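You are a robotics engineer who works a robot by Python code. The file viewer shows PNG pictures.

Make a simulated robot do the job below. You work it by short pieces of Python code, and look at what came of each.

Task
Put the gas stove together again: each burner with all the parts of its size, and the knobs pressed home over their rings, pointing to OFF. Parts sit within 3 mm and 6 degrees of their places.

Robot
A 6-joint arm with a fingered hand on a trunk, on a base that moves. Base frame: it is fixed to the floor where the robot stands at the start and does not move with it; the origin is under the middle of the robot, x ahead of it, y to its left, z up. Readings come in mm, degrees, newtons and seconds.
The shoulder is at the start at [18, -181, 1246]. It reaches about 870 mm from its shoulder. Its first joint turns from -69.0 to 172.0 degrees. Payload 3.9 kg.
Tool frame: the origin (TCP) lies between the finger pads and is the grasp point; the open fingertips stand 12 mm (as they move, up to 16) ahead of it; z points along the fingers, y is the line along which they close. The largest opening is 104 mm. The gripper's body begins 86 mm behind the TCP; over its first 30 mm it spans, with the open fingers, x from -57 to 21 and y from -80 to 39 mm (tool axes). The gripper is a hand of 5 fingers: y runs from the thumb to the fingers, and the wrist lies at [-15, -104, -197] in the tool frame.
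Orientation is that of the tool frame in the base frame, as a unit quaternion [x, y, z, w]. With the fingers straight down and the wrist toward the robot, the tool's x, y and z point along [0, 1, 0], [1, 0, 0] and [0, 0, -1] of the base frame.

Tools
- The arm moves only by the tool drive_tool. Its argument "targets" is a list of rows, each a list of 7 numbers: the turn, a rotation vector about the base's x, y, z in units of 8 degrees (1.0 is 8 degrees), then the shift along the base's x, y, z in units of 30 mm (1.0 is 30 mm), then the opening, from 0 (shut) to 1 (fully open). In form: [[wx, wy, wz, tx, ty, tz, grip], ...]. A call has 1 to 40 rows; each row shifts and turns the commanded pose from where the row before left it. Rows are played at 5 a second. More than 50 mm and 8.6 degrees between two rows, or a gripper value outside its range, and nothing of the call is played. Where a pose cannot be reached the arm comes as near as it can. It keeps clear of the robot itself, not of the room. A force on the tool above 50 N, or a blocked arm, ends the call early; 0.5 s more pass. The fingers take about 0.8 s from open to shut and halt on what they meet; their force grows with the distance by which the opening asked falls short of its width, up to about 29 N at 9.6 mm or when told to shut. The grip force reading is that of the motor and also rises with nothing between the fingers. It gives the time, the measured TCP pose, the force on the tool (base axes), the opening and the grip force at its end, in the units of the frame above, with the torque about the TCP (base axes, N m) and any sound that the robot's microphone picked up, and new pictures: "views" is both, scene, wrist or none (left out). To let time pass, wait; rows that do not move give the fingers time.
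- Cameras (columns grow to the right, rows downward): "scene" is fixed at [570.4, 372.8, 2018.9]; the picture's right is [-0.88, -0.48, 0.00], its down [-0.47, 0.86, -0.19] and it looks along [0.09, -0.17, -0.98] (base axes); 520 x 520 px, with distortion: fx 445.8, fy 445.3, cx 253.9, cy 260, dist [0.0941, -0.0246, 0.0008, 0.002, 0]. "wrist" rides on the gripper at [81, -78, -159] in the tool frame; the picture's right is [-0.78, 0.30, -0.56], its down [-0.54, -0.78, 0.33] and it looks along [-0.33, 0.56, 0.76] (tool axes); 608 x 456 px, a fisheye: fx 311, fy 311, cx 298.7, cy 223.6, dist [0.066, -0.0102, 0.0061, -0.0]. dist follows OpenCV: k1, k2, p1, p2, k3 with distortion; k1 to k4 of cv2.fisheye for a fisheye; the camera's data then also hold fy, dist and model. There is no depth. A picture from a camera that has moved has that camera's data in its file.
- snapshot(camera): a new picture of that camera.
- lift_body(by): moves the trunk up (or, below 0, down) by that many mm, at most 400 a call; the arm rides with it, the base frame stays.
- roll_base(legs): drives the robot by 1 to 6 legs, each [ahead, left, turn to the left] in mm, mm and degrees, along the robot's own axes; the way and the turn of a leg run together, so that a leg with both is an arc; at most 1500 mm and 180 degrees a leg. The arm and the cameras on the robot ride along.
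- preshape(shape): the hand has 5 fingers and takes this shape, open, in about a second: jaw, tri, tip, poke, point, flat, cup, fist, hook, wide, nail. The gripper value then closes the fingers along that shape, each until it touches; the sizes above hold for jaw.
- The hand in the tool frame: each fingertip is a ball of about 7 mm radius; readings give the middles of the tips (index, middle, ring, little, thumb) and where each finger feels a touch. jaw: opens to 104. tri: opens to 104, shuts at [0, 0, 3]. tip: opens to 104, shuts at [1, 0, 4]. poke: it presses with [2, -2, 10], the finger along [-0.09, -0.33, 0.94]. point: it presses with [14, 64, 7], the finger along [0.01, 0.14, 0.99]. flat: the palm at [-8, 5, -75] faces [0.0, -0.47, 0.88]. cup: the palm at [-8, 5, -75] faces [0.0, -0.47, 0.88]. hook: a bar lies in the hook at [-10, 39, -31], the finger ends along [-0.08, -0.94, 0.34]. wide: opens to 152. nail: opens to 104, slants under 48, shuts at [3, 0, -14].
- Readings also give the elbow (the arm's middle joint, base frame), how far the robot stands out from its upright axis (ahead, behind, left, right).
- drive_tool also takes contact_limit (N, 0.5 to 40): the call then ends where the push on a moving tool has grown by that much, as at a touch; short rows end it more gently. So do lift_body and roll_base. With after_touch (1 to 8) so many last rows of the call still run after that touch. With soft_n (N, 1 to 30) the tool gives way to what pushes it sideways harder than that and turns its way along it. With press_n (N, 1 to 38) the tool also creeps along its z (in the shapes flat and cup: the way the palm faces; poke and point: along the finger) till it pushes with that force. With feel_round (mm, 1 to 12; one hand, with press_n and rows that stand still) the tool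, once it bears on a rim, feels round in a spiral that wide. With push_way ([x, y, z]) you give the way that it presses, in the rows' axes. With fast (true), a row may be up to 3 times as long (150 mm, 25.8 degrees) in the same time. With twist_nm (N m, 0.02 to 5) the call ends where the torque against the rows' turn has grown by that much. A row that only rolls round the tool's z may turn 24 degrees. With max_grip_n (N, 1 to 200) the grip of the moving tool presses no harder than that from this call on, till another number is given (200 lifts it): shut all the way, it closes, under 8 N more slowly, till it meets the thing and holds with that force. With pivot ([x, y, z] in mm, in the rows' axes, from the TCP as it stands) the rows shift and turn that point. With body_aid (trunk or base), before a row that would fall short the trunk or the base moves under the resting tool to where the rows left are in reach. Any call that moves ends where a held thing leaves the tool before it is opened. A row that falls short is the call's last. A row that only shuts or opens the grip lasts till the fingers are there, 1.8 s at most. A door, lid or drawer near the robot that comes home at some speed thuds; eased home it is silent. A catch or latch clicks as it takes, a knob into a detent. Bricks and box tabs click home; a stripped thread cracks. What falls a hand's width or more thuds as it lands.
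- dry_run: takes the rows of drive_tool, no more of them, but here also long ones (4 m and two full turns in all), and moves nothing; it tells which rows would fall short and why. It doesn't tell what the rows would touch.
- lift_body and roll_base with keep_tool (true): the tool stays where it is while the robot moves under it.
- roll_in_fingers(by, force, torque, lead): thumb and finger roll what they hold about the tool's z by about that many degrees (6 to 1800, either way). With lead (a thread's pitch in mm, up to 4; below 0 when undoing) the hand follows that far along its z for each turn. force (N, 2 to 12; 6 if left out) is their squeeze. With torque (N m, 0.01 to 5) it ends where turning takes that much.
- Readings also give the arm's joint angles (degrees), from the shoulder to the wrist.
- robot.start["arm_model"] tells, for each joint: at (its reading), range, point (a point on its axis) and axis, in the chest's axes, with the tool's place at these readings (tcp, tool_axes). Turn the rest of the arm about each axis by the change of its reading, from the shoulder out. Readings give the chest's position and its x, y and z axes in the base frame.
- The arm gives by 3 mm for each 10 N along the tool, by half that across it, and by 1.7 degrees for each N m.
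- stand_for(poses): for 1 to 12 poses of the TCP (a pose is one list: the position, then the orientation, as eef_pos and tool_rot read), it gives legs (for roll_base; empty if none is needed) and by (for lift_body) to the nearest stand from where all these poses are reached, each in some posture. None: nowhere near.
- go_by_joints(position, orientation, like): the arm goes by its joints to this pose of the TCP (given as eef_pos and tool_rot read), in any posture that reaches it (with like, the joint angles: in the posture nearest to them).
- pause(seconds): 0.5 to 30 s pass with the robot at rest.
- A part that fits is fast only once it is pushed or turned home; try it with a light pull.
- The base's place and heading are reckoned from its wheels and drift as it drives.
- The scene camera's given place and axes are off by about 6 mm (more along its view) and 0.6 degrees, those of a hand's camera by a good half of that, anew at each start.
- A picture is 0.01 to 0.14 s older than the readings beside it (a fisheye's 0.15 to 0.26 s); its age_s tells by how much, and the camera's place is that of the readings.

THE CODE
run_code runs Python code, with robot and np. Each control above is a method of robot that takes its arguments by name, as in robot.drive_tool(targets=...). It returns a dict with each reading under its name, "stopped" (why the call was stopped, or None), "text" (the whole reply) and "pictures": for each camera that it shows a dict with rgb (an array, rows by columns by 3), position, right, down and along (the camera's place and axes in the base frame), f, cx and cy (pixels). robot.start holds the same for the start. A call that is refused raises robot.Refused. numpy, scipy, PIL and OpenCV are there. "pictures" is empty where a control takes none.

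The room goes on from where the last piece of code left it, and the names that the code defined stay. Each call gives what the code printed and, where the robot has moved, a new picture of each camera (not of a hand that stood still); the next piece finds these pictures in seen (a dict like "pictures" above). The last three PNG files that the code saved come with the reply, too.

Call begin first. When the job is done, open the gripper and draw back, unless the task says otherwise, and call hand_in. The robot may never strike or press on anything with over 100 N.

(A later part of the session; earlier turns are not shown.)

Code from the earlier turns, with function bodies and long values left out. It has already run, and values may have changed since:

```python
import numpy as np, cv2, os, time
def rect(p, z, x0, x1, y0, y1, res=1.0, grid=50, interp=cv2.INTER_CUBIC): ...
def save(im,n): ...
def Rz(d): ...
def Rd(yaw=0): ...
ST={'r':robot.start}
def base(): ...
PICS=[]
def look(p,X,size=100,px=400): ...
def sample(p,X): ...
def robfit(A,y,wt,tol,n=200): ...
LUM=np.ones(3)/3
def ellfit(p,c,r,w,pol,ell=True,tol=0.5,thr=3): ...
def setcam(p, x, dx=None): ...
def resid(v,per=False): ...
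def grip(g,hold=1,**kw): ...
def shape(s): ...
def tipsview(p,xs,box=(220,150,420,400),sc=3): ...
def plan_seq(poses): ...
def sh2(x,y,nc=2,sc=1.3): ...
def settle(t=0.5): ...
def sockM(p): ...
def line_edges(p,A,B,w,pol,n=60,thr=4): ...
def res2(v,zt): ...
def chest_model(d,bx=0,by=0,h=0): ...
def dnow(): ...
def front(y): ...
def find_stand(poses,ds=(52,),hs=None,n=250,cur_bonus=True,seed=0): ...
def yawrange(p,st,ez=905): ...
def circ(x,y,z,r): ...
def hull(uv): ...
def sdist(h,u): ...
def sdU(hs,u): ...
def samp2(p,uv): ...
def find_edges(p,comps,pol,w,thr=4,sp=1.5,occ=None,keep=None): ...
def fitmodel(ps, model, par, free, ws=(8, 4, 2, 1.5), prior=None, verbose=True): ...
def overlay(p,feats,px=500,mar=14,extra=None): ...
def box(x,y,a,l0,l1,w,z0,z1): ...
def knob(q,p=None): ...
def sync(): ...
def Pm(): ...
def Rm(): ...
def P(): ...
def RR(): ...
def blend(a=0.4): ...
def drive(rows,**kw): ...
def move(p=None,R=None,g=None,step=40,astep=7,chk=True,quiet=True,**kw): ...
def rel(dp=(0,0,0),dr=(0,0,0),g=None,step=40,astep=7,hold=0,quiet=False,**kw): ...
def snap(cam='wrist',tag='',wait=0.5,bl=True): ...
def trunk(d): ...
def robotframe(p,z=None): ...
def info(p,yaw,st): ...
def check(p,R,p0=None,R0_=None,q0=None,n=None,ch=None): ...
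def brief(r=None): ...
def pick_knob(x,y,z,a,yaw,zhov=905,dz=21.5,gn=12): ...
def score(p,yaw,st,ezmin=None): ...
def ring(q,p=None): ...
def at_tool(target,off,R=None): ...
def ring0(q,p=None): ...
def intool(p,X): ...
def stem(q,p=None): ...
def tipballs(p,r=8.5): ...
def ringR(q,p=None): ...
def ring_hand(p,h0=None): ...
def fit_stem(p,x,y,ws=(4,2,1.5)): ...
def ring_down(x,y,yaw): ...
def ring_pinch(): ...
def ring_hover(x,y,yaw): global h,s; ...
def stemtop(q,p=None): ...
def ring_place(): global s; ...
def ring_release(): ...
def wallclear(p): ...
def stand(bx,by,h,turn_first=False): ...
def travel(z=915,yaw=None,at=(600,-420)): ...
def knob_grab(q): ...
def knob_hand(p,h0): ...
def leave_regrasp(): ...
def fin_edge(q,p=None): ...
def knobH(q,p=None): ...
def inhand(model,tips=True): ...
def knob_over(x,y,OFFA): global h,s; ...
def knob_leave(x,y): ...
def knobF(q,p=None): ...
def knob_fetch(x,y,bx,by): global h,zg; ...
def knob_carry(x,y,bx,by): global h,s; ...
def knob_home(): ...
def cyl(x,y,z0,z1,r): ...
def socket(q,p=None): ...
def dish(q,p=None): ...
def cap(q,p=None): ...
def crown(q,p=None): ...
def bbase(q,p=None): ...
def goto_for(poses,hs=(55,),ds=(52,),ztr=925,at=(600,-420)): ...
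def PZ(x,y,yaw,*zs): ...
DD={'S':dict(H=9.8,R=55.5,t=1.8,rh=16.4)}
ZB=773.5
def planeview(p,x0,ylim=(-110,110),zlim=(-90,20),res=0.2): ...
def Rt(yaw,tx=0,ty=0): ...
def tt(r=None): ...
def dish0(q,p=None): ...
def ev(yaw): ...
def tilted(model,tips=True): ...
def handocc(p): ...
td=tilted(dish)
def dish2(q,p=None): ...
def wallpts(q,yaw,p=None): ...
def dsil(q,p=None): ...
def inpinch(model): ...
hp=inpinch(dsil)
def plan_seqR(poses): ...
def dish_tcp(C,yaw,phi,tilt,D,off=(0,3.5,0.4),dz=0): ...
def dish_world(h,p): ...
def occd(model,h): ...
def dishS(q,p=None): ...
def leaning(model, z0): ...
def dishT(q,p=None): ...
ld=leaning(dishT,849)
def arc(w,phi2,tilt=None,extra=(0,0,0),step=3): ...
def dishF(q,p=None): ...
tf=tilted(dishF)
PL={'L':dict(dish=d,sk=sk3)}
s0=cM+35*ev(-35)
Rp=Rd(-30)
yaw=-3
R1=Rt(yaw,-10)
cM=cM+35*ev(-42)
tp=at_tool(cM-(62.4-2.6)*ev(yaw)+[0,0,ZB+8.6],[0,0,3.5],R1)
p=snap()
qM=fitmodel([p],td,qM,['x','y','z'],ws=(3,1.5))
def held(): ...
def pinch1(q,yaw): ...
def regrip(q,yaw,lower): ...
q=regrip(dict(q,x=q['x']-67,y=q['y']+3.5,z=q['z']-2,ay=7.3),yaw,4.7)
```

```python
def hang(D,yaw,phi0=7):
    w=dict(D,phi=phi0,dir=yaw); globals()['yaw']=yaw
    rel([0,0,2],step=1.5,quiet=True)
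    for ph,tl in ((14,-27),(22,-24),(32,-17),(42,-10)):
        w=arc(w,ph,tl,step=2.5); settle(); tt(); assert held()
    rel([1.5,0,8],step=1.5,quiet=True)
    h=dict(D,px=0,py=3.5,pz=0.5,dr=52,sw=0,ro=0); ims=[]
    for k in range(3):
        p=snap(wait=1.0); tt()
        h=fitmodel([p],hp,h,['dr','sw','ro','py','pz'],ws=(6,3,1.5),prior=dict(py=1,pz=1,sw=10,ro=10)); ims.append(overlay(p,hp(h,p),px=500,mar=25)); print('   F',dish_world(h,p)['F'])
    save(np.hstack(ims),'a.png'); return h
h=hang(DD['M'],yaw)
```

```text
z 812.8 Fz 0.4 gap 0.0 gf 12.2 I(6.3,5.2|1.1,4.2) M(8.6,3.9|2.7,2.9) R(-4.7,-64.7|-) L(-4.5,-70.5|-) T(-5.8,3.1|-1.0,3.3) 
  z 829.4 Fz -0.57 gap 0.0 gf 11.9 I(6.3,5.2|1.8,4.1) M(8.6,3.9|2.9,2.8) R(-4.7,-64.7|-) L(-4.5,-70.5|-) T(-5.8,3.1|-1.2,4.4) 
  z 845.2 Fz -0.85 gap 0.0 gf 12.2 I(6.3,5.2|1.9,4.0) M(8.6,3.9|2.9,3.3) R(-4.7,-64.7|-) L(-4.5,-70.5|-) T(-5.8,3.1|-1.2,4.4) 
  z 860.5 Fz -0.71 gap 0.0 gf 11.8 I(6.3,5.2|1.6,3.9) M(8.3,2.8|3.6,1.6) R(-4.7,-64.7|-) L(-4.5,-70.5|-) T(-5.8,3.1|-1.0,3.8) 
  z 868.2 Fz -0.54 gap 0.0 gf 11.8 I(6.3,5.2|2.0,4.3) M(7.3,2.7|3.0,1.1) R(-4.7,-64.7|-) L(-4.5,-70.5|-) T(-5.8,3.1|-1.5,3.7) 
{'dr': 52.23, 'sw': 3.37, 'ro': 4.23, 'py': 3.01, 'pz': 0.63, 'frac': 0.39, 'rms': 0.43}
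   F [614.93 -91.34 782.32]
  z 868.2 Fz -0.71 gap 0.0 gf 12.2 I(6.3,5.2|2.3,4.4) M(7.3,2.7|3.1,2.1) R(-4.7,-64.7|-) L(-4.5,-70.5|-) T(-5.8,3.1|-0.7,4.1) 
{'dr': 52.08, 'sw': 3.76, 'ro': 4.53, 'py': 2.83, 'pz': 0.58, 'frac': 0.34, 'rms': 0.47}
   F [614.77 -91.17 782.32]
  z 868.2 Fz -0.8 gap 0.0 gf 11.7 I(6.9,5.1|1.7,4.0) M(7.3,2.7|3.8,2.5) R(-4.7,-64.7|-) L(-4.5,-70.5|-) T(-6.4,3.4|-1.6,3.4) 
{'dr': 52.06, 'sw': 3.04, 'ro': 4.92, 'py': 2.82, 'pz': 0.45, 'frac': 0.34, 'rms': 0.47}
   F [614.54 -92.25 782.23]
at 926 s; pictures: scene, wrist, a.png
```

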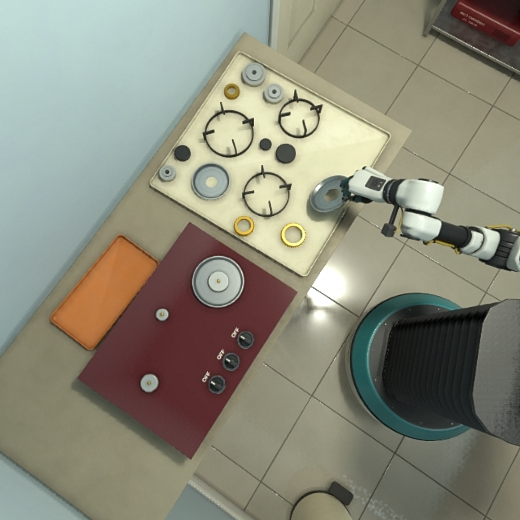

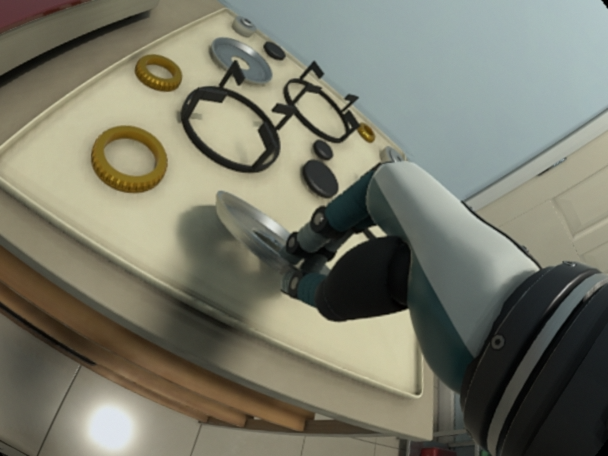

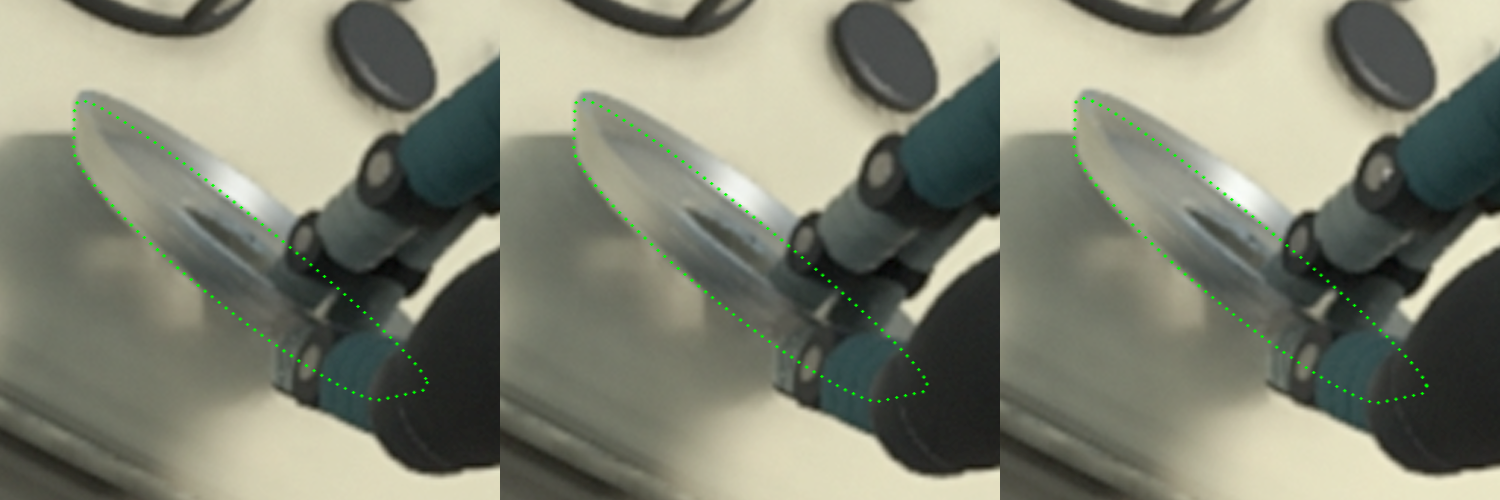

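```python
def fithang(p,h):
    best=None
    for dr in (44,48,52):
        hh=fitmodel([p],hp,dict(h,dr=dr),['dr','sw','ro','py','pz'],ws=(6,3,1.5),prior=dict(py=1,pz=1,sw=10,ro=10),verbose=False)
        if best is None or hh['frac']>best['frac']: best=hh
    print({k:round(float(best[k]),2) for k in ('dr','sw','ro','py','pz','frac')}); return best
h=fithang(PICS[-1],dict(h,sw=0,ro=0,py=3,pz=0.5)); print(dish_world(h,PICS[-1]))
C=np.array([749.6,594.6,849.])
for y_ in (30,45,60):
    poses=[dish_tcp(C,y_,40,-10,DD['M'],dz=35),dish_tcp(C,y_,40,-10,DD['M']),dish_tcp(C,y_,12,-20,DD['M']),dish_tcp(C,y_,3,-27,DD['M'])]
    for st in ([-48,300,50,52],[0,300,55,52],[30,250,60,52],[50,200,65,52],[0,200,65,52],[0,116,70,52]):
        print(y_,st,[info(p_,R_,st) for p_,R_ in poses])
```

```text
{'dr': 48.09, 'sw': 3.65, 'ro': 1.8, 'py': 3.16, 'pz': 0.35, 'frac': 0.48}
{'c': array([577.62, -84.83, 822.27]), 'phi': np.float64(37.94691602114658), 'dir': np.float64(-6.1006180218179145), 'F': array([621.06, -89.48, 788.21]), 'flat': array([565.97, -83.59, 788.21])}
30 [-48, 300, 50, 52] [((38, 96), [356, 360, 1030]), ((38, 94), [350, 355, 1017]), ((38, 123), [309, 307, 947]), ((38, 103), [291, 290, 927])]
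30 [0, 300, 55, 52] [((35, 121), [395, 339, 985]), ((40, 122), [387, 331, 971]), ((43, 131), [345, 276, 919]), ((42, 115), [324, 257, 904])]
30 [30, 250, 60, 52] [((33, 122), [416, 320, 978]), ((38, 124), [408, 311, 965]), ((42, 130), [367, 257, 915]), ((40, 114), [347, 237, 900])]
30 [50, 200, 65, 52] [((33, 121), [431, 304, 981]), ((37, 122), [423, 294, 967]), ((41, 128), [385, 242, 916]), ((40, 113), [367, 221, 901])]
30 [0, 200, 65, 52] [((40, 105), [402, 311, 1009]), ((44, 105), [396, 303, 996]), ((45, 125), [364, 249, 937]), ((44, 108), [348, 229, 920])]
30 [0, 116, 70, 52] [((45, 75), [392, 297, 1053]), ((45, 72), [388, 292, 1041]), ((43, 104), [363, 240, 965]), ((42, 92), [351, 221, 945])]
45 [-48, 300, 50, 52] [((43, 86), [374, 339, 1041]), ((43, 84), [368, 335, 1028]), ((46, 110), [336, 272, 959]), ((46, 97), [320, 251, 940])]
45 [0, 300, 55, 52] [((37, 112), [416, 308, 993]), ((42, 114), [407, 301, 980]), ((52, 124), [375, 229, 936]), ((52, 108), [357, 207, 923])]
45 [30, 250, 60, 52] [((36, 114), [440, 286, 985]), ((41, 117), [431, 278, 972]), ((50, 127), [401, 206, 929]), ((50, 115), [384, 184, 916])]
45 [50, 200, 65, 52] [((36, 113), [456, 270, 985]), ((41, 117), [448, 261, 972]), ((50, 128), [421, 191, 928]), ((50, 116), [405, 168, 914])]
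45 [0, 200, 65, 52] [((42, 99), [423, 283, 1013]), ((46, 100), [416, 276, 1001]), ((54, 118), [394, 204, 949]), ((54, 104), [380, 182, 933])]
45 [0, 116, 70, 52] [((49, 75), [411, 275, 1052]), ((49, 73), [407, 270, 1040]), ((51, 109), [390, 203, 966]), ((50, 97), [379, 181, 946])]
60 [-48, 300, 50, 52] [((44, 62), [393, 331, 1071]), ((46, 59), [389, 328, 1060]), ((52, 83), [367, 258, 989]), ((54, 75), [356, 234, 973])]
60 [0, 300, 55, 52] [((38, 97), [435, 291, 1013]), ((43, 97), [428, 285, 1000]), ((57, 97), [406, 203, 966]), ((56, 79), [394, 178, 957])]
60 [30, 250, 60, 52] [((38, 101), [461, 264, 1002]), ((43, 103), [453, 257, 989]), ((52, 103), [435, 173, 959]), ((52, 85), [423, 148, 949])]
60 [50, 200, 65, 52] [((39, 102), [479, 246, 1000]), ((43, 104), [472, 238, 987]), ((52, 105), [458, 154, 956]), ((51, 89), [446, 130, 946])]
60 [0, 200, 65, 52] [((43, 85), [442, 268, 1031]), ((47, 84), [436, 262, 1019]), ((63, 91), [424, 179, 975]), ((62, 76), [415, 154, 963])]
60 [0, 116, 70, 52] [((47, 60), [430, 264, 1071]), ((45, 57), [426, 261, 1060]), ((58, 85), [420, 181, 986]), ((58, 74), [413, 156, 968])]
at 926 s; pictures: none, as the robot has not moved
```

```python
b=base()
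seq=[([560,-100,915],Rt(-3,-10)),(robotframe([641,-490,975]),Rt(b[2]-20,-10))]
assert plan_seqR(seq)
for p_,R_ in seq:
    move(p_,R_,step=9,astep=2); tt(); assert held()
stand(0,200,65,False); tt(); assert held()
p=snap(); h=fithang(p,h)
sk=fitmodel([p],occd(socket,h),dict(x=749.6,y=594.6,z=849,r=21.5,h=9,hj=4.5,rj=3.7),['x','y'],ws=(12,6,3,1.5))
save(overlay(p,hp(h,p)+socket(sk),px=800,mar=25),'a.png')
```

```text
[ 560 -100  915] True (30, 96, 280) [ 21.  24.   0. 112.   9. -84.  23.]
[ 696. -194.  975.] True (32, 102, 168) [ 49.  30.   0.  74.  16. -75.  10.]
  z 915.0 Fz -1.1 gap 0.0 gf 12.3 I(7.1,4.2|2.0,4.7) M(7.3,2.7|2.0,2.2) R(-4.7,-64.7|-) L(-4.5,-70.5|-) T(-6.4,3.4|-0.9,3.9) 
  z 974.8 Fz -0.3 gap 0.0 gf 12.0 I(6.1,4.4|1.8,2.5) M(7.3,2.7|3.3,1.7) R(-4.7,-64.7|-) L(-4.5,-70.5|-) T(-6.4,3.4|-1.9,3.7) 
base [ -0.1 203.4  66.7] t 935.8 p [701.8, 599.2, 974.1] e [-0.1 -9.8 47. ] F [-0.5, 0.6, -1.0] gap 0.0 gf 12.1  {'touch': [[10.2, 3.5, 4.2], [-7.8, 2.6, 1.9], None, None, [1.0, -0.5, 3.3]]}
  z 973.5 Fz -0.79 gap 0.0 gf 11.9 I(7.1,4.4|3.6,4.4) M(7.3,2.7|3.5,1.8) R(-4.7,-64.7|-) L(-4.5,-70.5|-) T(-5.5,3.5|-0.8,4.2) 
{'dr': 51.38, 'sw': 0.18, 'ro': 3.67, 'py': 7.27, 'pz': -0.22, 'frac': 0.42}
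{'x': 742.68, 'y': 604.0, 'frac': 0.98, 'rms': 0.28}
at 937 s; pictures: scene, wrist, a.png
```

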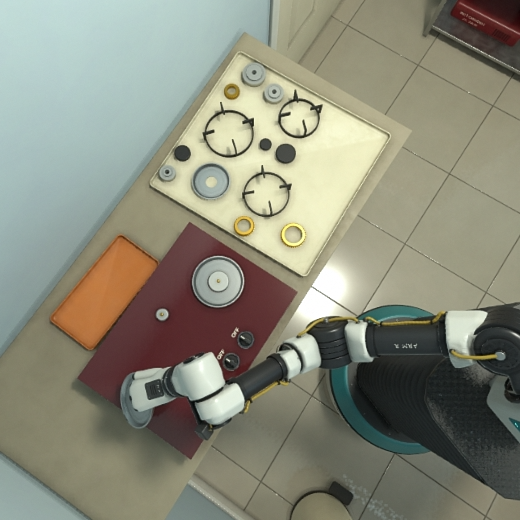

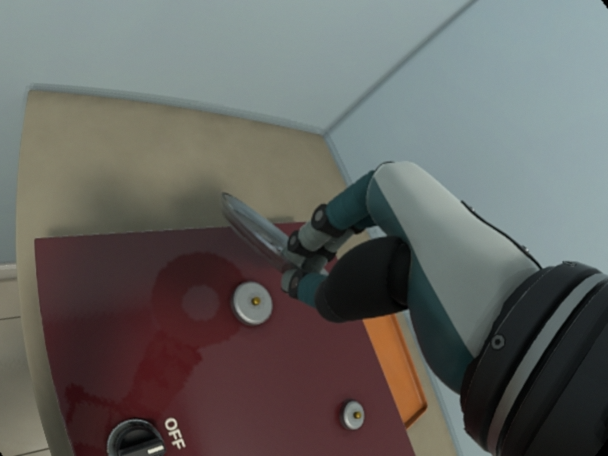

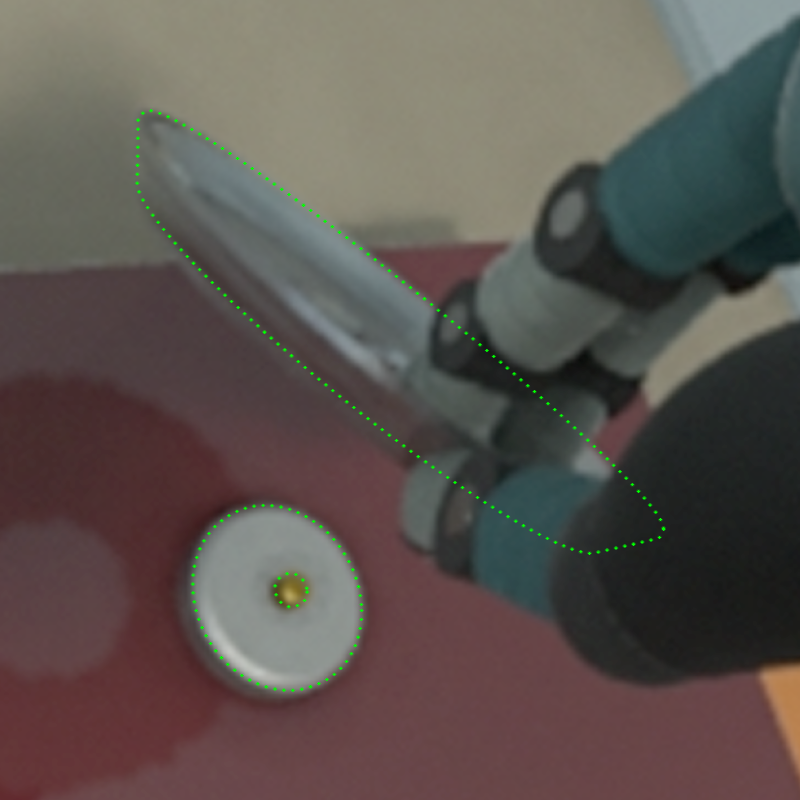

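```python
def lean_fit(p,w,sk,ws=(6,3,1.5)):
    w=fitmodel([p],ld,w,['fx','fy','phi','dir'],ws=ws)
    s=fitmodel([p],lambda q,p:socket(q)[1:],sk,['x','y'],ws=(4,2,1.5))
    if s['frac']<0.5 or np.hypot(s['x']-sk['x'],s['y']-sk['y'])>3: s=sk
    return w,s
def setdown1(D,sk,yaw_,phi0=39):
    global yaw; yaw=yaw_; off=(0,-1.5,-4)
    C=np.array([sk['x'],sk['y'],849.])
    move(*dish_tcp(C,yaw,phi0,-10,D,off,dz=30),step=9,astep=2)
    move(*dish_tcp(C,yaw,phi0,-10,D,off,dz=12),step=6,astep=2)
    p=snap(); tt()
    sk=fitmodel([p],socket,sk,['x','y'],ws=(5,3,1.5)); C=np.array([sk['x'],sk['y'],849.]); a=overlay(p,socket(sk),px=700,mar=50)
    for phi,tl in ((phi0,-10),(33,-11),(27,-12),(21,-14)):
        move(*dish_tcp(C,yaw,phi,tl,D,off),step=3.5,astep=2); tt(); assert held()
    p=snap(); tt()
    w,sk=lean_fit(p,dict(D,fx=C[0],fy=C[1],phi=21,dir=yaw),sk,ws=(8,5,3,1.5))
    save(np.hstack([a,overlay(p,ld(w,p)+socket(sk),px=700,mar=15)]),'a.png'); return w,sk
w,sk=setdown1(DD['M'],sk,45)
```

```text
z 941.7 Fz -0.22 gap 0.0 gf 12.4 I(5.8,4.4|3.7,1.6) M(7.3,2.7|2.7,2.0) R(-4.7,-64.7|-) L(-4.5,-70.5|-) T(-6.4,3.2|-0.4,3.5) 
{'x': 743.51, 'y': 603.12, 'frac': 0.93, 'rms': 0.35}
  z 928.9 Fz -0.7 gap 0.0 gf 11.8 I(5.8,4.4|2.8,2.3) M(7.3,2.7|3.2,2.1) R(-4.7,-64.7|-) L(-4.5,-70.5|-) T(-6.4,3.2|-0.9,4.1) 
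  z 920.9 Fz -1.0 gap 0.0 gf 11.9 I(5.8,4.4|2.1,5.1) M(7.3,2.7|2.8,1.8) R(-4.7,-64.7|-) L(-4.5,-70.5|-) T(-6.4,3.2|-1.7,3.3) 
  z 910.8 Fz 0.0 gap 0.0 gf 11.8 I(5.8,4.4|1.9,4.3) M(7.3,2.7|2.6,2.3) R(-4.7,-64.7|-) L(-4.5,-70.5|-) T(-6.4,3.2|-1.1,3.1) 
  z 899.0 Fz -0.2 gap 0.0 gf 12.0 I(5.8,4.4|1.5,4.9) M(5.9,2.9|2.3,3.8) R(-4.7,-64.7|-) L(-4.5,-70.5|-) T(-7.2,3.0|-2.0,3.1) 
  z 898.7 Fz -0.03 gap 0.0 gf 12.0 I(5.8,4.4|2.1,4.9) M(6.5,3.8|2.4,4.0) R(-4.7,-64.7|-) L(-4.5,-70.5|-) T(-7.2,3.5|-1.8,2.2) 
{'fx': 741.32, 'fy': 605.34, 'phi': 21.73, 'dir': 41.28, 'frac': 0.44, 'rms': 0.2}
{'x': 744.43, 'y': 604.59, 'frac': 0.33, 'rms': 0.09}
at 945 s; pictures: scene, wrist, a.png
```

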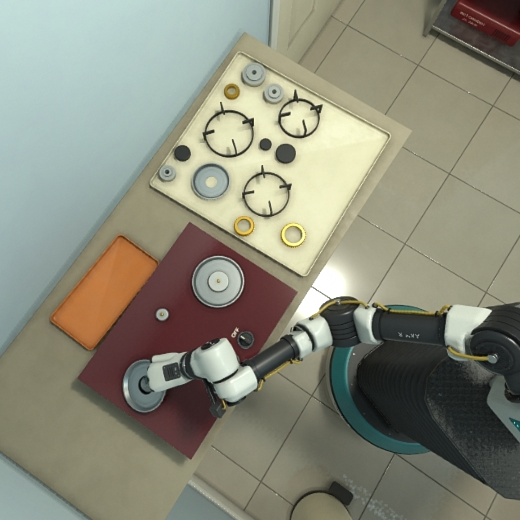

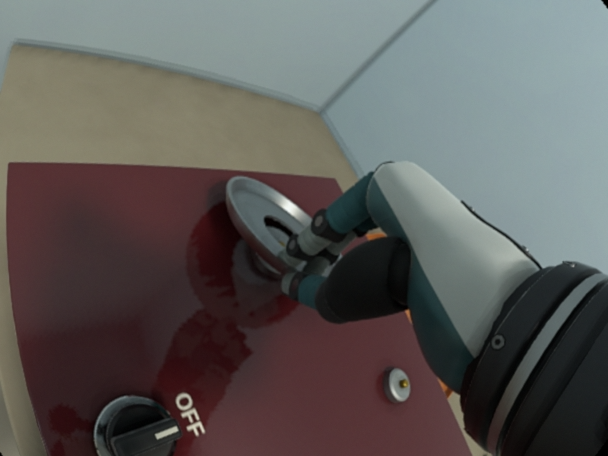

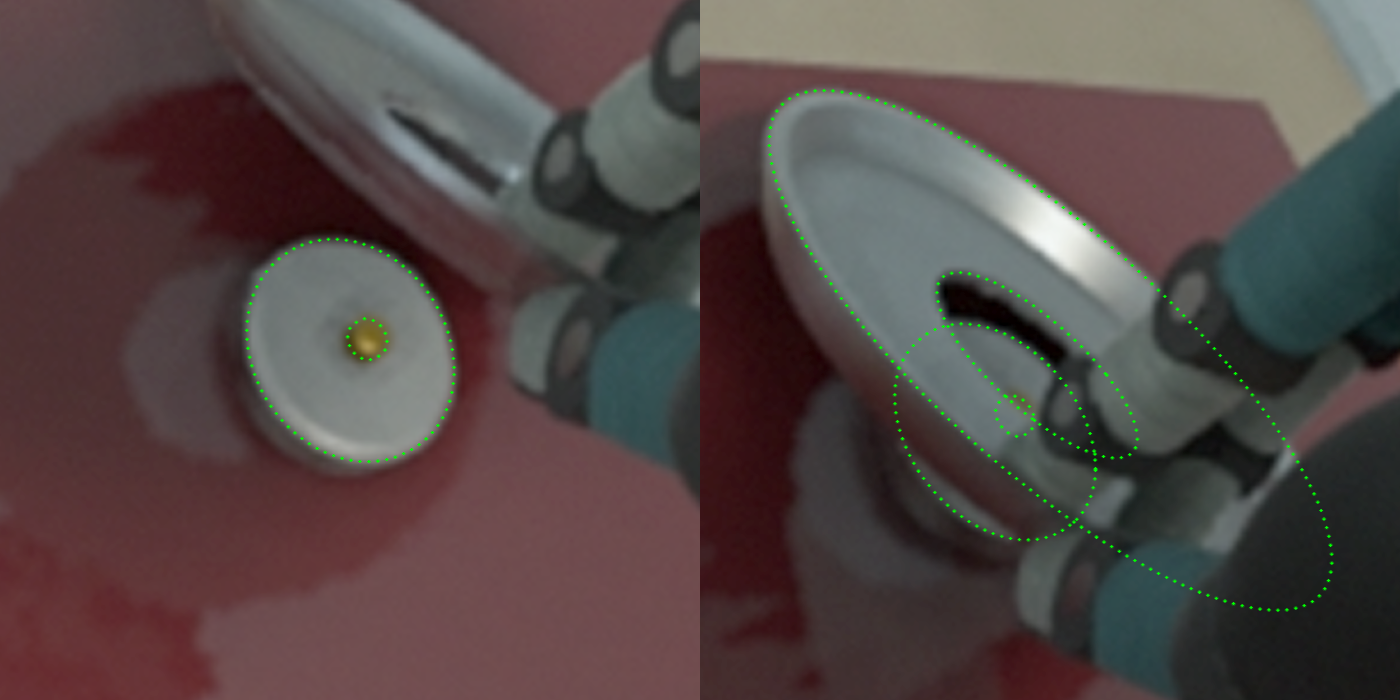

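```python
def setdown2(w,sk,stages=((14,-18),(9,-23),(4.5,-27))):
    ims=[]
    for ph,tl in stages:
        d=np.array([sk['x']-w['fx'],sk['y']-w['fy'],0])-0.3*ev(yaw); print('corr',d.round(1))
        assert np.linalg.norm(d)<7
        rel(d*0.85,step=1.5,quiet=True)
        w=arc(w,ph,tl,step=2); p=snap(); tt(); assert held()
        w,sk=lean_fit(p,dict(w,fx=w['fx']+d[0],fy=w['fy']+d[1]),sk)
        ims.append(overlay(p,ld(w,p)+socket(sk),px=520,mar=15))
        if ST['r']['mean force'][2]>2.0: break
    save(np.hstack(ims),'a.png'); return w,sk
w,sk=setdown2(w,dict(sk,x=743.9,y=603.8))
```

```text
corr [ 2.4 -1.8  0. ]
  z 884.4 Fz 0.2 gap 0.0 gf 12.2 I(4.0,5.3|2.4,6.9) M(6.4,2.7|2.7,6.6) R(-4.7,-64.7|-) L(-4.5,-70.5|-) T(-7.2,3.5|-1.6,2.3) 
{'fx': 741.84, 'fy': 603.89, 'phi': 14.17, 'dir': 41.91, 'frac': 0.5, 'rms': 0.19}
{'x': 743.82, 'y': 603.57, 'frac': 0.5, 'rms': 0.38}
corr [ 1.8 -0.5  0. ]
  z 874.0 Fz 0.62 gap 0.0 gf 11.8 I(4.0,5.3|0.7,6.3) M(7.1,3.0|2.7,7.5) R(-4.7,-64.7|-) L(-4.5,-70.5|-) T(-7.2,3.5|-2.2,2.9) 
{'fx': 742.41, 'fy': 604.52, 'phi': 8.73, 'dir': 38.2, 'frac': 0.47, 'rms': 0.24}
{'x': 744.27, 'y': 603.9, 'frac': 0.67, 'rms': 0.39}
corr [ 1.7 -0.8  0. ]
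  z 866.7 Fz 0.46 gap 0.0 gf 11.8 I(4.7,4.3|1.0,4.8) M(7.1,3.0|1.1,7.1) R(-4.7,-64.7|-) L(-4.5,-70.5|-) T(-7.2,3.5|-1.6,2.9) 
{'fx': 743.03, 'fy': 604.4, 'phi': 4.32, 'dir': 31.98, 'frac': 0.48, 'rms': 0.24}
{'x': 745.75, 'y': 605.36, 'frac': 0.94, 'rms': 0.24}
at 954 s; pictures: scene, wrist, a.png
```

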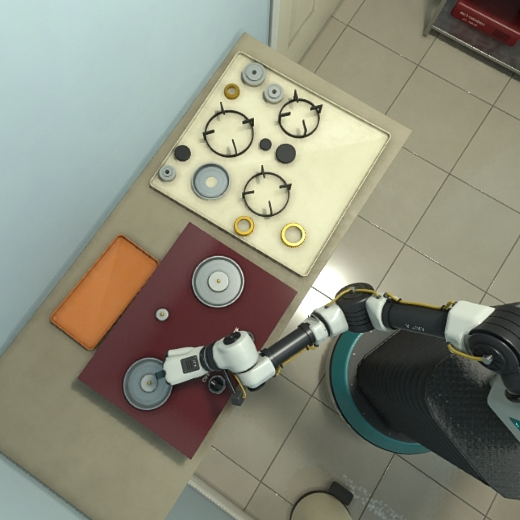

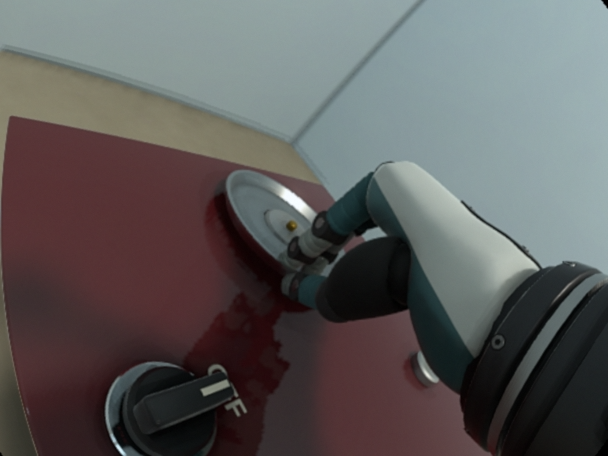

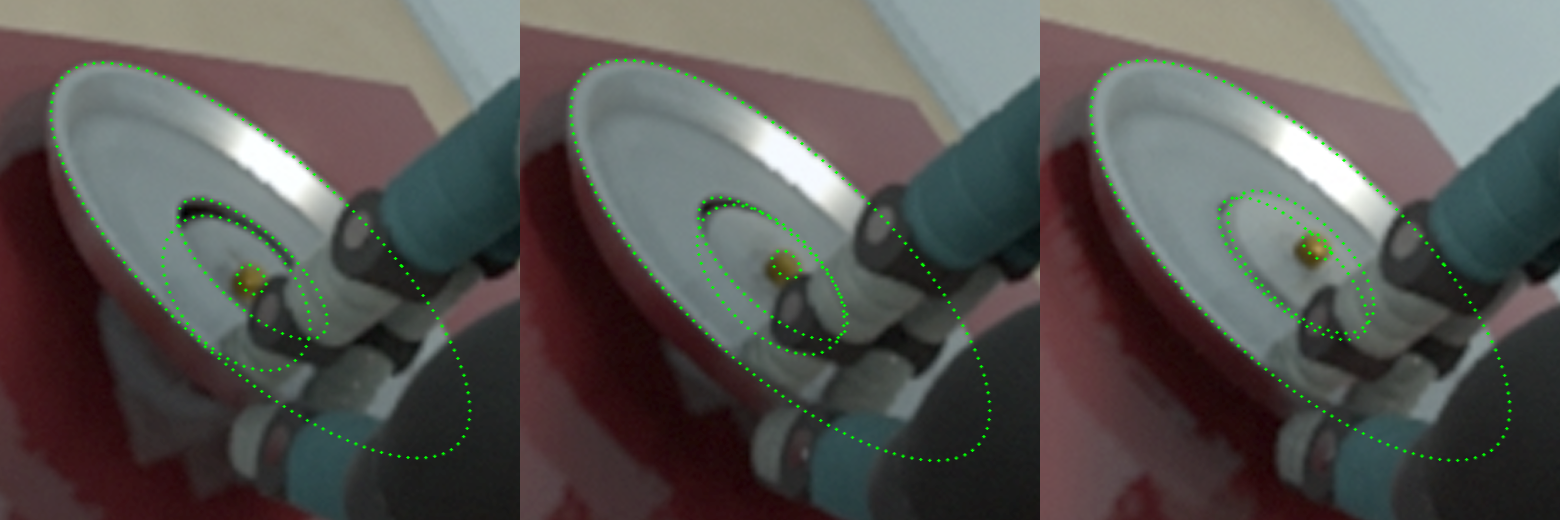

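```python
def setdown3(D,sk):
    C=np.array([sk['x'],sk['y'],849.])
    rel([0,0,864.6-P()[2]],step=1,quiet=True); settle(); tt()
    grip(0.07,hold=2); tt()
    rel(RR()@[0,0,-4]+[0,0,2],g=0.14,step=3,quiet=True); tt()
    rel(RR()@[0,0,-18]+[0,0,8],step=6,quiet=True)
    move(C+np.array([0,0,85])+Rz(yaw)@[-10,-45,0],Rt(yaw,0),step=20,astep=6)
    p=snap()
    d=fitmodel([p],tf,dict(D,x=C[0],y=C[1],z=849,ax=0,ay=0),['x','y','z','ax','ay'],ws=(5,3,1.5))
    sk=fitmodel([p],lambda q,p:socket(q)[1:],sk,['x','y'],ws=(4,2,1.5))
    save(np.hstack([overlay(p,tf(d,p)+socket(sk),px=750,mar=15),look(p,C+[0,0,8],160,750)]),'a.png'); return d,sk
d,sk=setdown3(DD['M'],sk); PL['M']=dict(dish=d,sk=sk)
```

```text
z 866.4 Fz 0.6 gap 0.0 gf 11.6 I(4.7,4.3|1.5,4.5) M(7.1,3.0|1.3,6.4) R(-4.7,-64.7|-) L(-4.5,-70.5|-) T(-7.2,3.5|-1.7,3.1) 
t 956.3 p [704.3, 560.2, 865.3] e [  0.  -27.2  44.9] F [0.8, -0.3, 1.4] gap 8.0 gf 0.0  {'mean force': [-0.23, -0.69, 1.27], 'touch': [None, None, None, None, [2.6, -13.8, 9.8]]}
  z 865.3 Fz 1.27 gap 8.0 gf 0.0 I(11.1,3.8|-) M(9.9,3.4|-) R(-6.7,-55.0|-) L(-7.9,-61.7|-) T(-12.2,3.4|-13.8,9.8) 
  z 870.2 Fz -0.3 gap 14.6 gf 0.0 I(14.3,4.0|-) M(14.6,4.0|-) R(-6.7,-55.0|-) L(-7.9,-61.7|-) T(-18.7,3.5|-) 
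{'x': 743.01, 'y': 604.99, 'z': 848.85, 'ax': 0.41, 'ay': 0.05, 'frac': 1.0, 'rms': 0.11}
{'x': 742.58, 'y': 604.01, 'frac': 1.0, 'rms': 0.19}
at 961 s; pictures: scene, wrist, a.png
```

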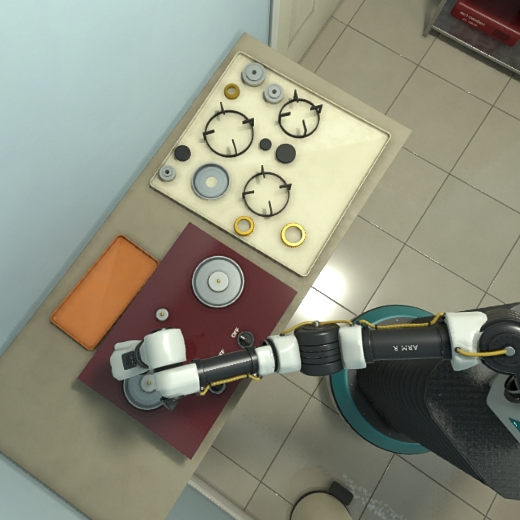

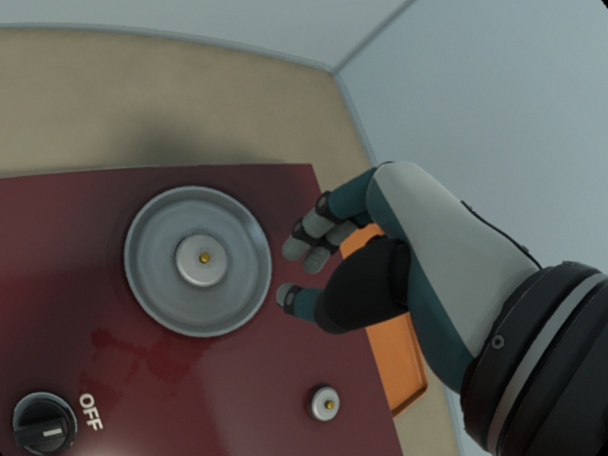

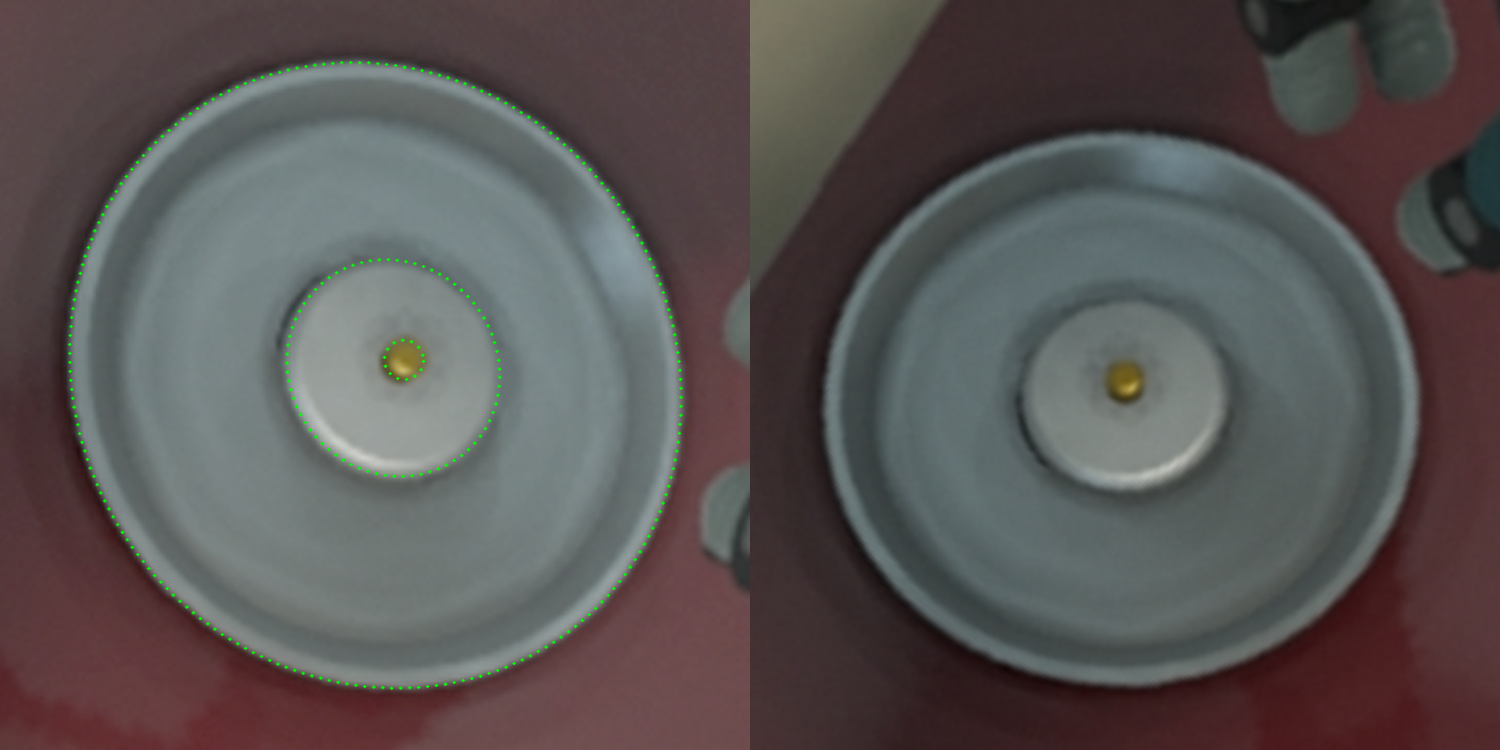

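```python
for y_ in (55,65,74):
    poses=PZ(872,-300,y_,788,870)
    for hs in ((10,),(20,),(30,),(40,)):
        try: print(y_,hs,find_stand(poses,hs=hs,ds=(52,100),n=100))
        except Exception as e: print(y_,hs,'none')
```

```text
55 (10,) (array([ 170., -234.,   10.,  100.]), 81)
55 (20,) (array([ 179., -106.,   20.,  100.]), 84)
55 (30,) (array([ 167., -281.,   30.,   52.]), 95)
55 (40,) (array([ 161., -361.,   40.,   52.]), 99)
65 (10,) (array([ 172., -202.,   10.,  100.]), 64)
65 (20,) (array([181., -89.,  20., 100.]), 69)
65 (30,) (array([ 170., -223.,   30.,  100.]), 87)
65 (40,) (array([ 157., -365.,   40.,  100.]), 94)
74 (10,) (array([ 172., -202.,   10.,  100.]), 42)
74 (20,) (array([ 165., -302.,   20.,  100.]), 67)
74 (30,) (array([ 173., -191.,   30.,  100.]), 76)
74 (40,) (array([ 162., -349.,   40.,  100.]), 87)
at 961 s; pictures: none, as the robot has not moved
```

```python
travel(935,at=(600,-400)); stand(158,-270,30,True)
move([880,-345,880],Rd(45),g=0.7,step=25,astep=6)
p=snap(); pa=p
move([860,-350,850],Rd(60),step=25,astep=6)
p=snap(); pb=p
save(np.hstack([rect(pa,ZB+17,790,1060,-390,-190,res=0.3,grid=20),rect(pb,ZB+17,790,1060,-390,-190,res=0.3,grid=20)]),'a.png')
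```

```text
base [ 156.7 -274.7   29.8] t 968.3 p [875.3, -320.8, 936.0] e [ 0.1  0.2 24.8] F [0.1, 0.9, -0.3] gap 11.6 gf 0.1
at 973 s; pictures: scene, wrist, a.png
```

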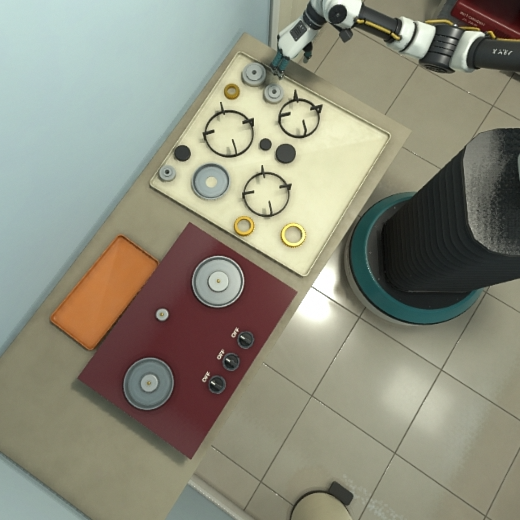

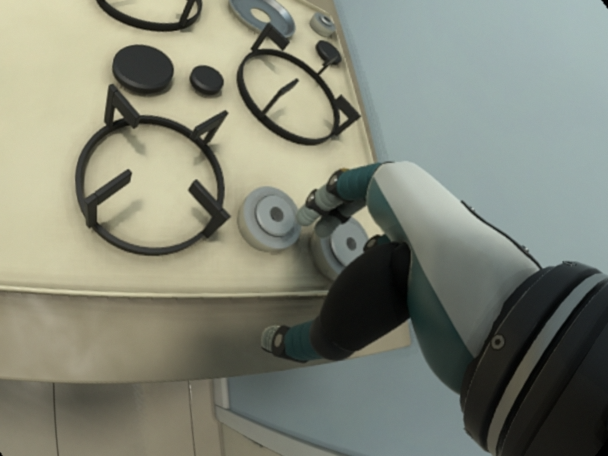

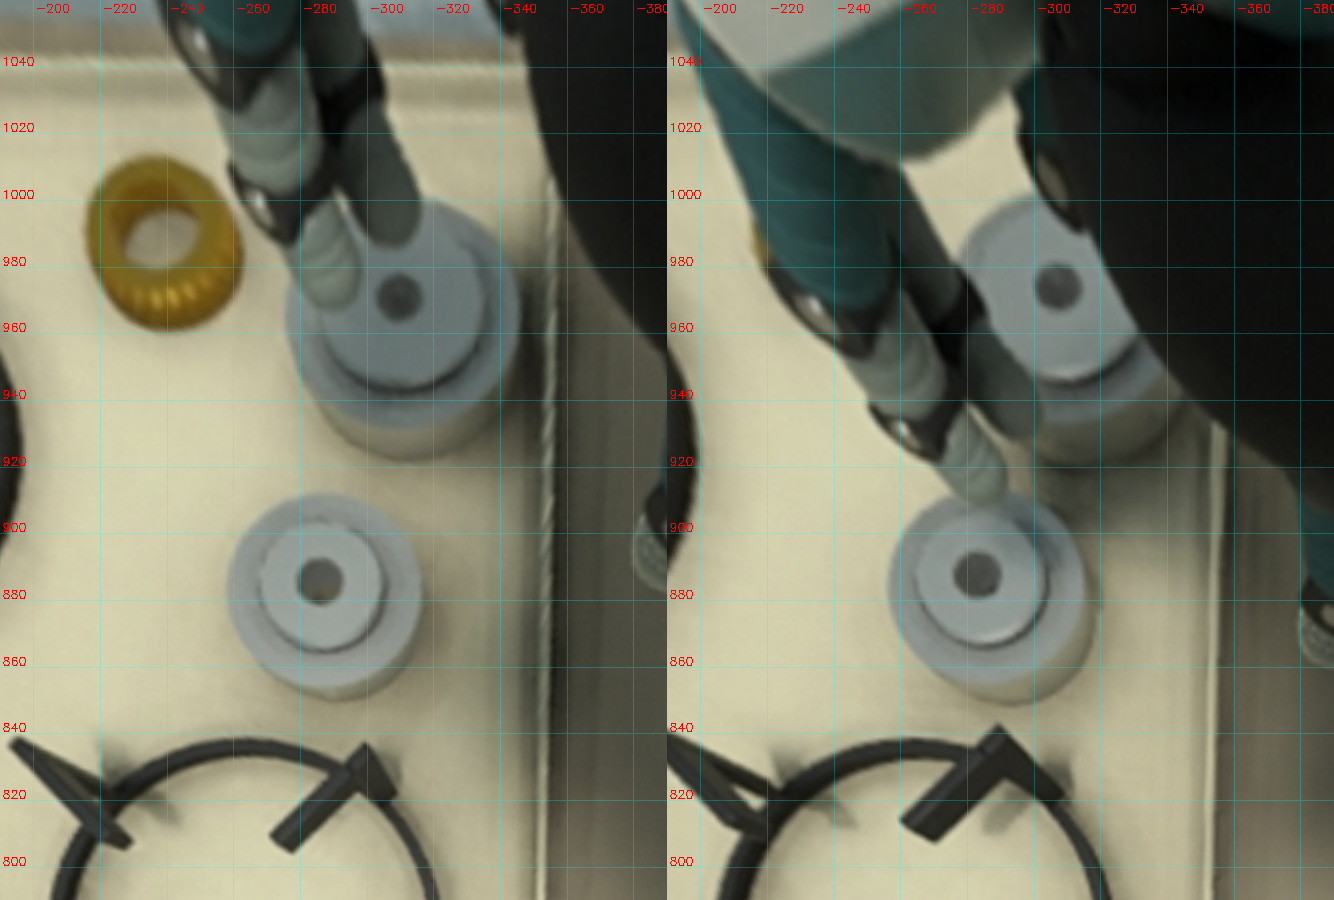

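```python
def bb(q,p=None):
    x,y,z=q['x'],q['y'],q['z']
    boss=cyl(x,y,z+q['h'],z+q['H'],q['rb'])
    return [dict(c=[cyl(x,y,z,z+q['h'],q['r'])],pol=q.get('pol',np.array([1,.5,-.5])),thr=2,occ=[boss]),dict(c=[circ(x,y,z+q['H'],q['ri'])],pol=LUM,thr=4),dict(c=[circ(x,y,z+q['H'],q['rb'])],pol=-np.array(LUM),thr=4)]
def wh(model): return lambda q,p:[dict(f,occ=(f.get('occ') or [])+handocc(p)) for f in model(q,p)]
bM=fitmodel([pa,pb],wh(bb),dict(x=883,y=-287,z=774.3,h=18,H=22,r=29.3,rb=18.5,ri=6.8),['x','y','h','H','r','rb','ri'],ws=(4,3,2,1.5))
bL=fitmodel([pa,pb],wh(bb),dict(x=965,y=-311,z=774.3,h=bM['h'],H=bM['H'],r=35.3,rb=24.5,ri=6.8),['x','y','r','rb'],ws=(4,3,2,1.5))
save(np.vstack([np.hstack([overlay(p,bb(b_),px=450) for p in (pa,pb)]) for b_ in (bM,bL)]),'a.png')
```

```text
{'x': 882.2, 'y': -287.09, 'h': 20.91, 'H': 22.03, 'r': 27.66, 'rb': 17.86, 'ri': 6.6, 'frac': 0.49, 'rms': 0.51}
{'x': 965.05, 'y': -310.72, 'r': 33.91, 'rb': 24.34, 'frac': 0.27, 'rms': 0.51}
at 973 s; pictures: a.png
```

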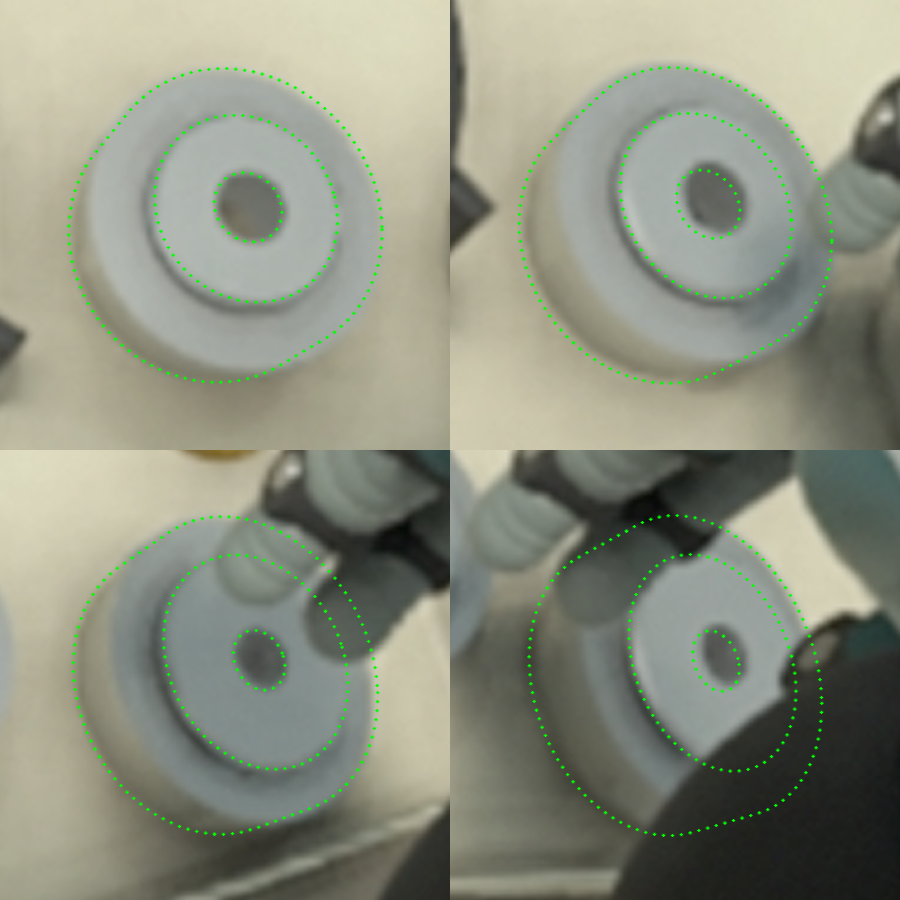

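```python
yaw=65; bM=dict(bM,r=28.6,h=18,H=22.3,rb=18.2,x=881.3)
move([bM['x'],bM['y'],830],Rd(yaw),g=0.7,step=20); move([bM['x'],bM['y'],808],step=12)
p=snap(); tt()
bM=fitmodel([p],wh(bb),bM,['x','y'],ws=(4,2,1.5)); a=overlay(p,bb(bM),px=600,mar=30)
move([bM['x'],bM['y'],789.2],step=4,contact_limit=5); settle(); tt()
assert not ST['r'].get('touch')
grip(0.3,hold=3,max_grip_n=12); settle(); tt(); print(ST['r']['touch'])
p=snap()
hb=inhand(bb)
hM=fitmodel([p],lambda q,p:[dict(f,occ=f['occ']+handocc(p)) for f in hb(q,p)],dict(bM,x=0,y=0,z=14.8,tx=0,ty=0),['x','y','z'],ws=(4,2,1.5))
save(np.hstack([a,overlay(p,hb(hM,p),px=600,mar=30)]),'a.png')
```

```text
z 807.9 Fz 0.15 gap 69.7 gf 0.0 I(42.3,3.5|-) M(42.8,3.7|-) R(-6.7,-55.0|-) L(-7.9,-61.7|-) T(-44.3,3.7|-) 
{'x': 884.74, 'y': -286.04, 'frac': 0.41, 'rms': 0.45}
  z 788.9 Fz -0.06 gap 69.7 gf 0.1 I(42.3,3.5|-) M(42.8,3.7|-) R(-6.7,-55.0|-) L(-7.9,-61.7|-) T(-44.3,3.7|-) 
t 978.6 p [884.4, -286.7, 788.6] e [ 0.  -0.1 64.9] F [0.3, 0.0, 0.0] gap 49.9 gf 11.9  {'mean force': [-0.21, 0.1, -0.16], 'touch': [[6.5, 26.6, 3.3], [-7.7, 26.6, 2.6], None, None, [-1.2, -28.8, 1.7]]}
  z 788.6 Fz -0.08 gap 49.4 gf 12.0 I(32.5,4.3|27.1,2.4) M(31.8,4.5|26.2,3.0) R(-6.7,-64.0|-) L(-7.3,-69.4|-) T(-34.1,3.1|-29.1,1.9) 
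[[7.2, 27.1, 2.4], [-7.6, 26.2, 3.0], None, None, [-1.0, -29.1, 1.9]]
{'x': -1.84, 'y': 2.79, 'z': 16.2, 'frac': 0.22, 'rms': 0.4}
at 980 s; pictures: scene, wrist, a.png
```

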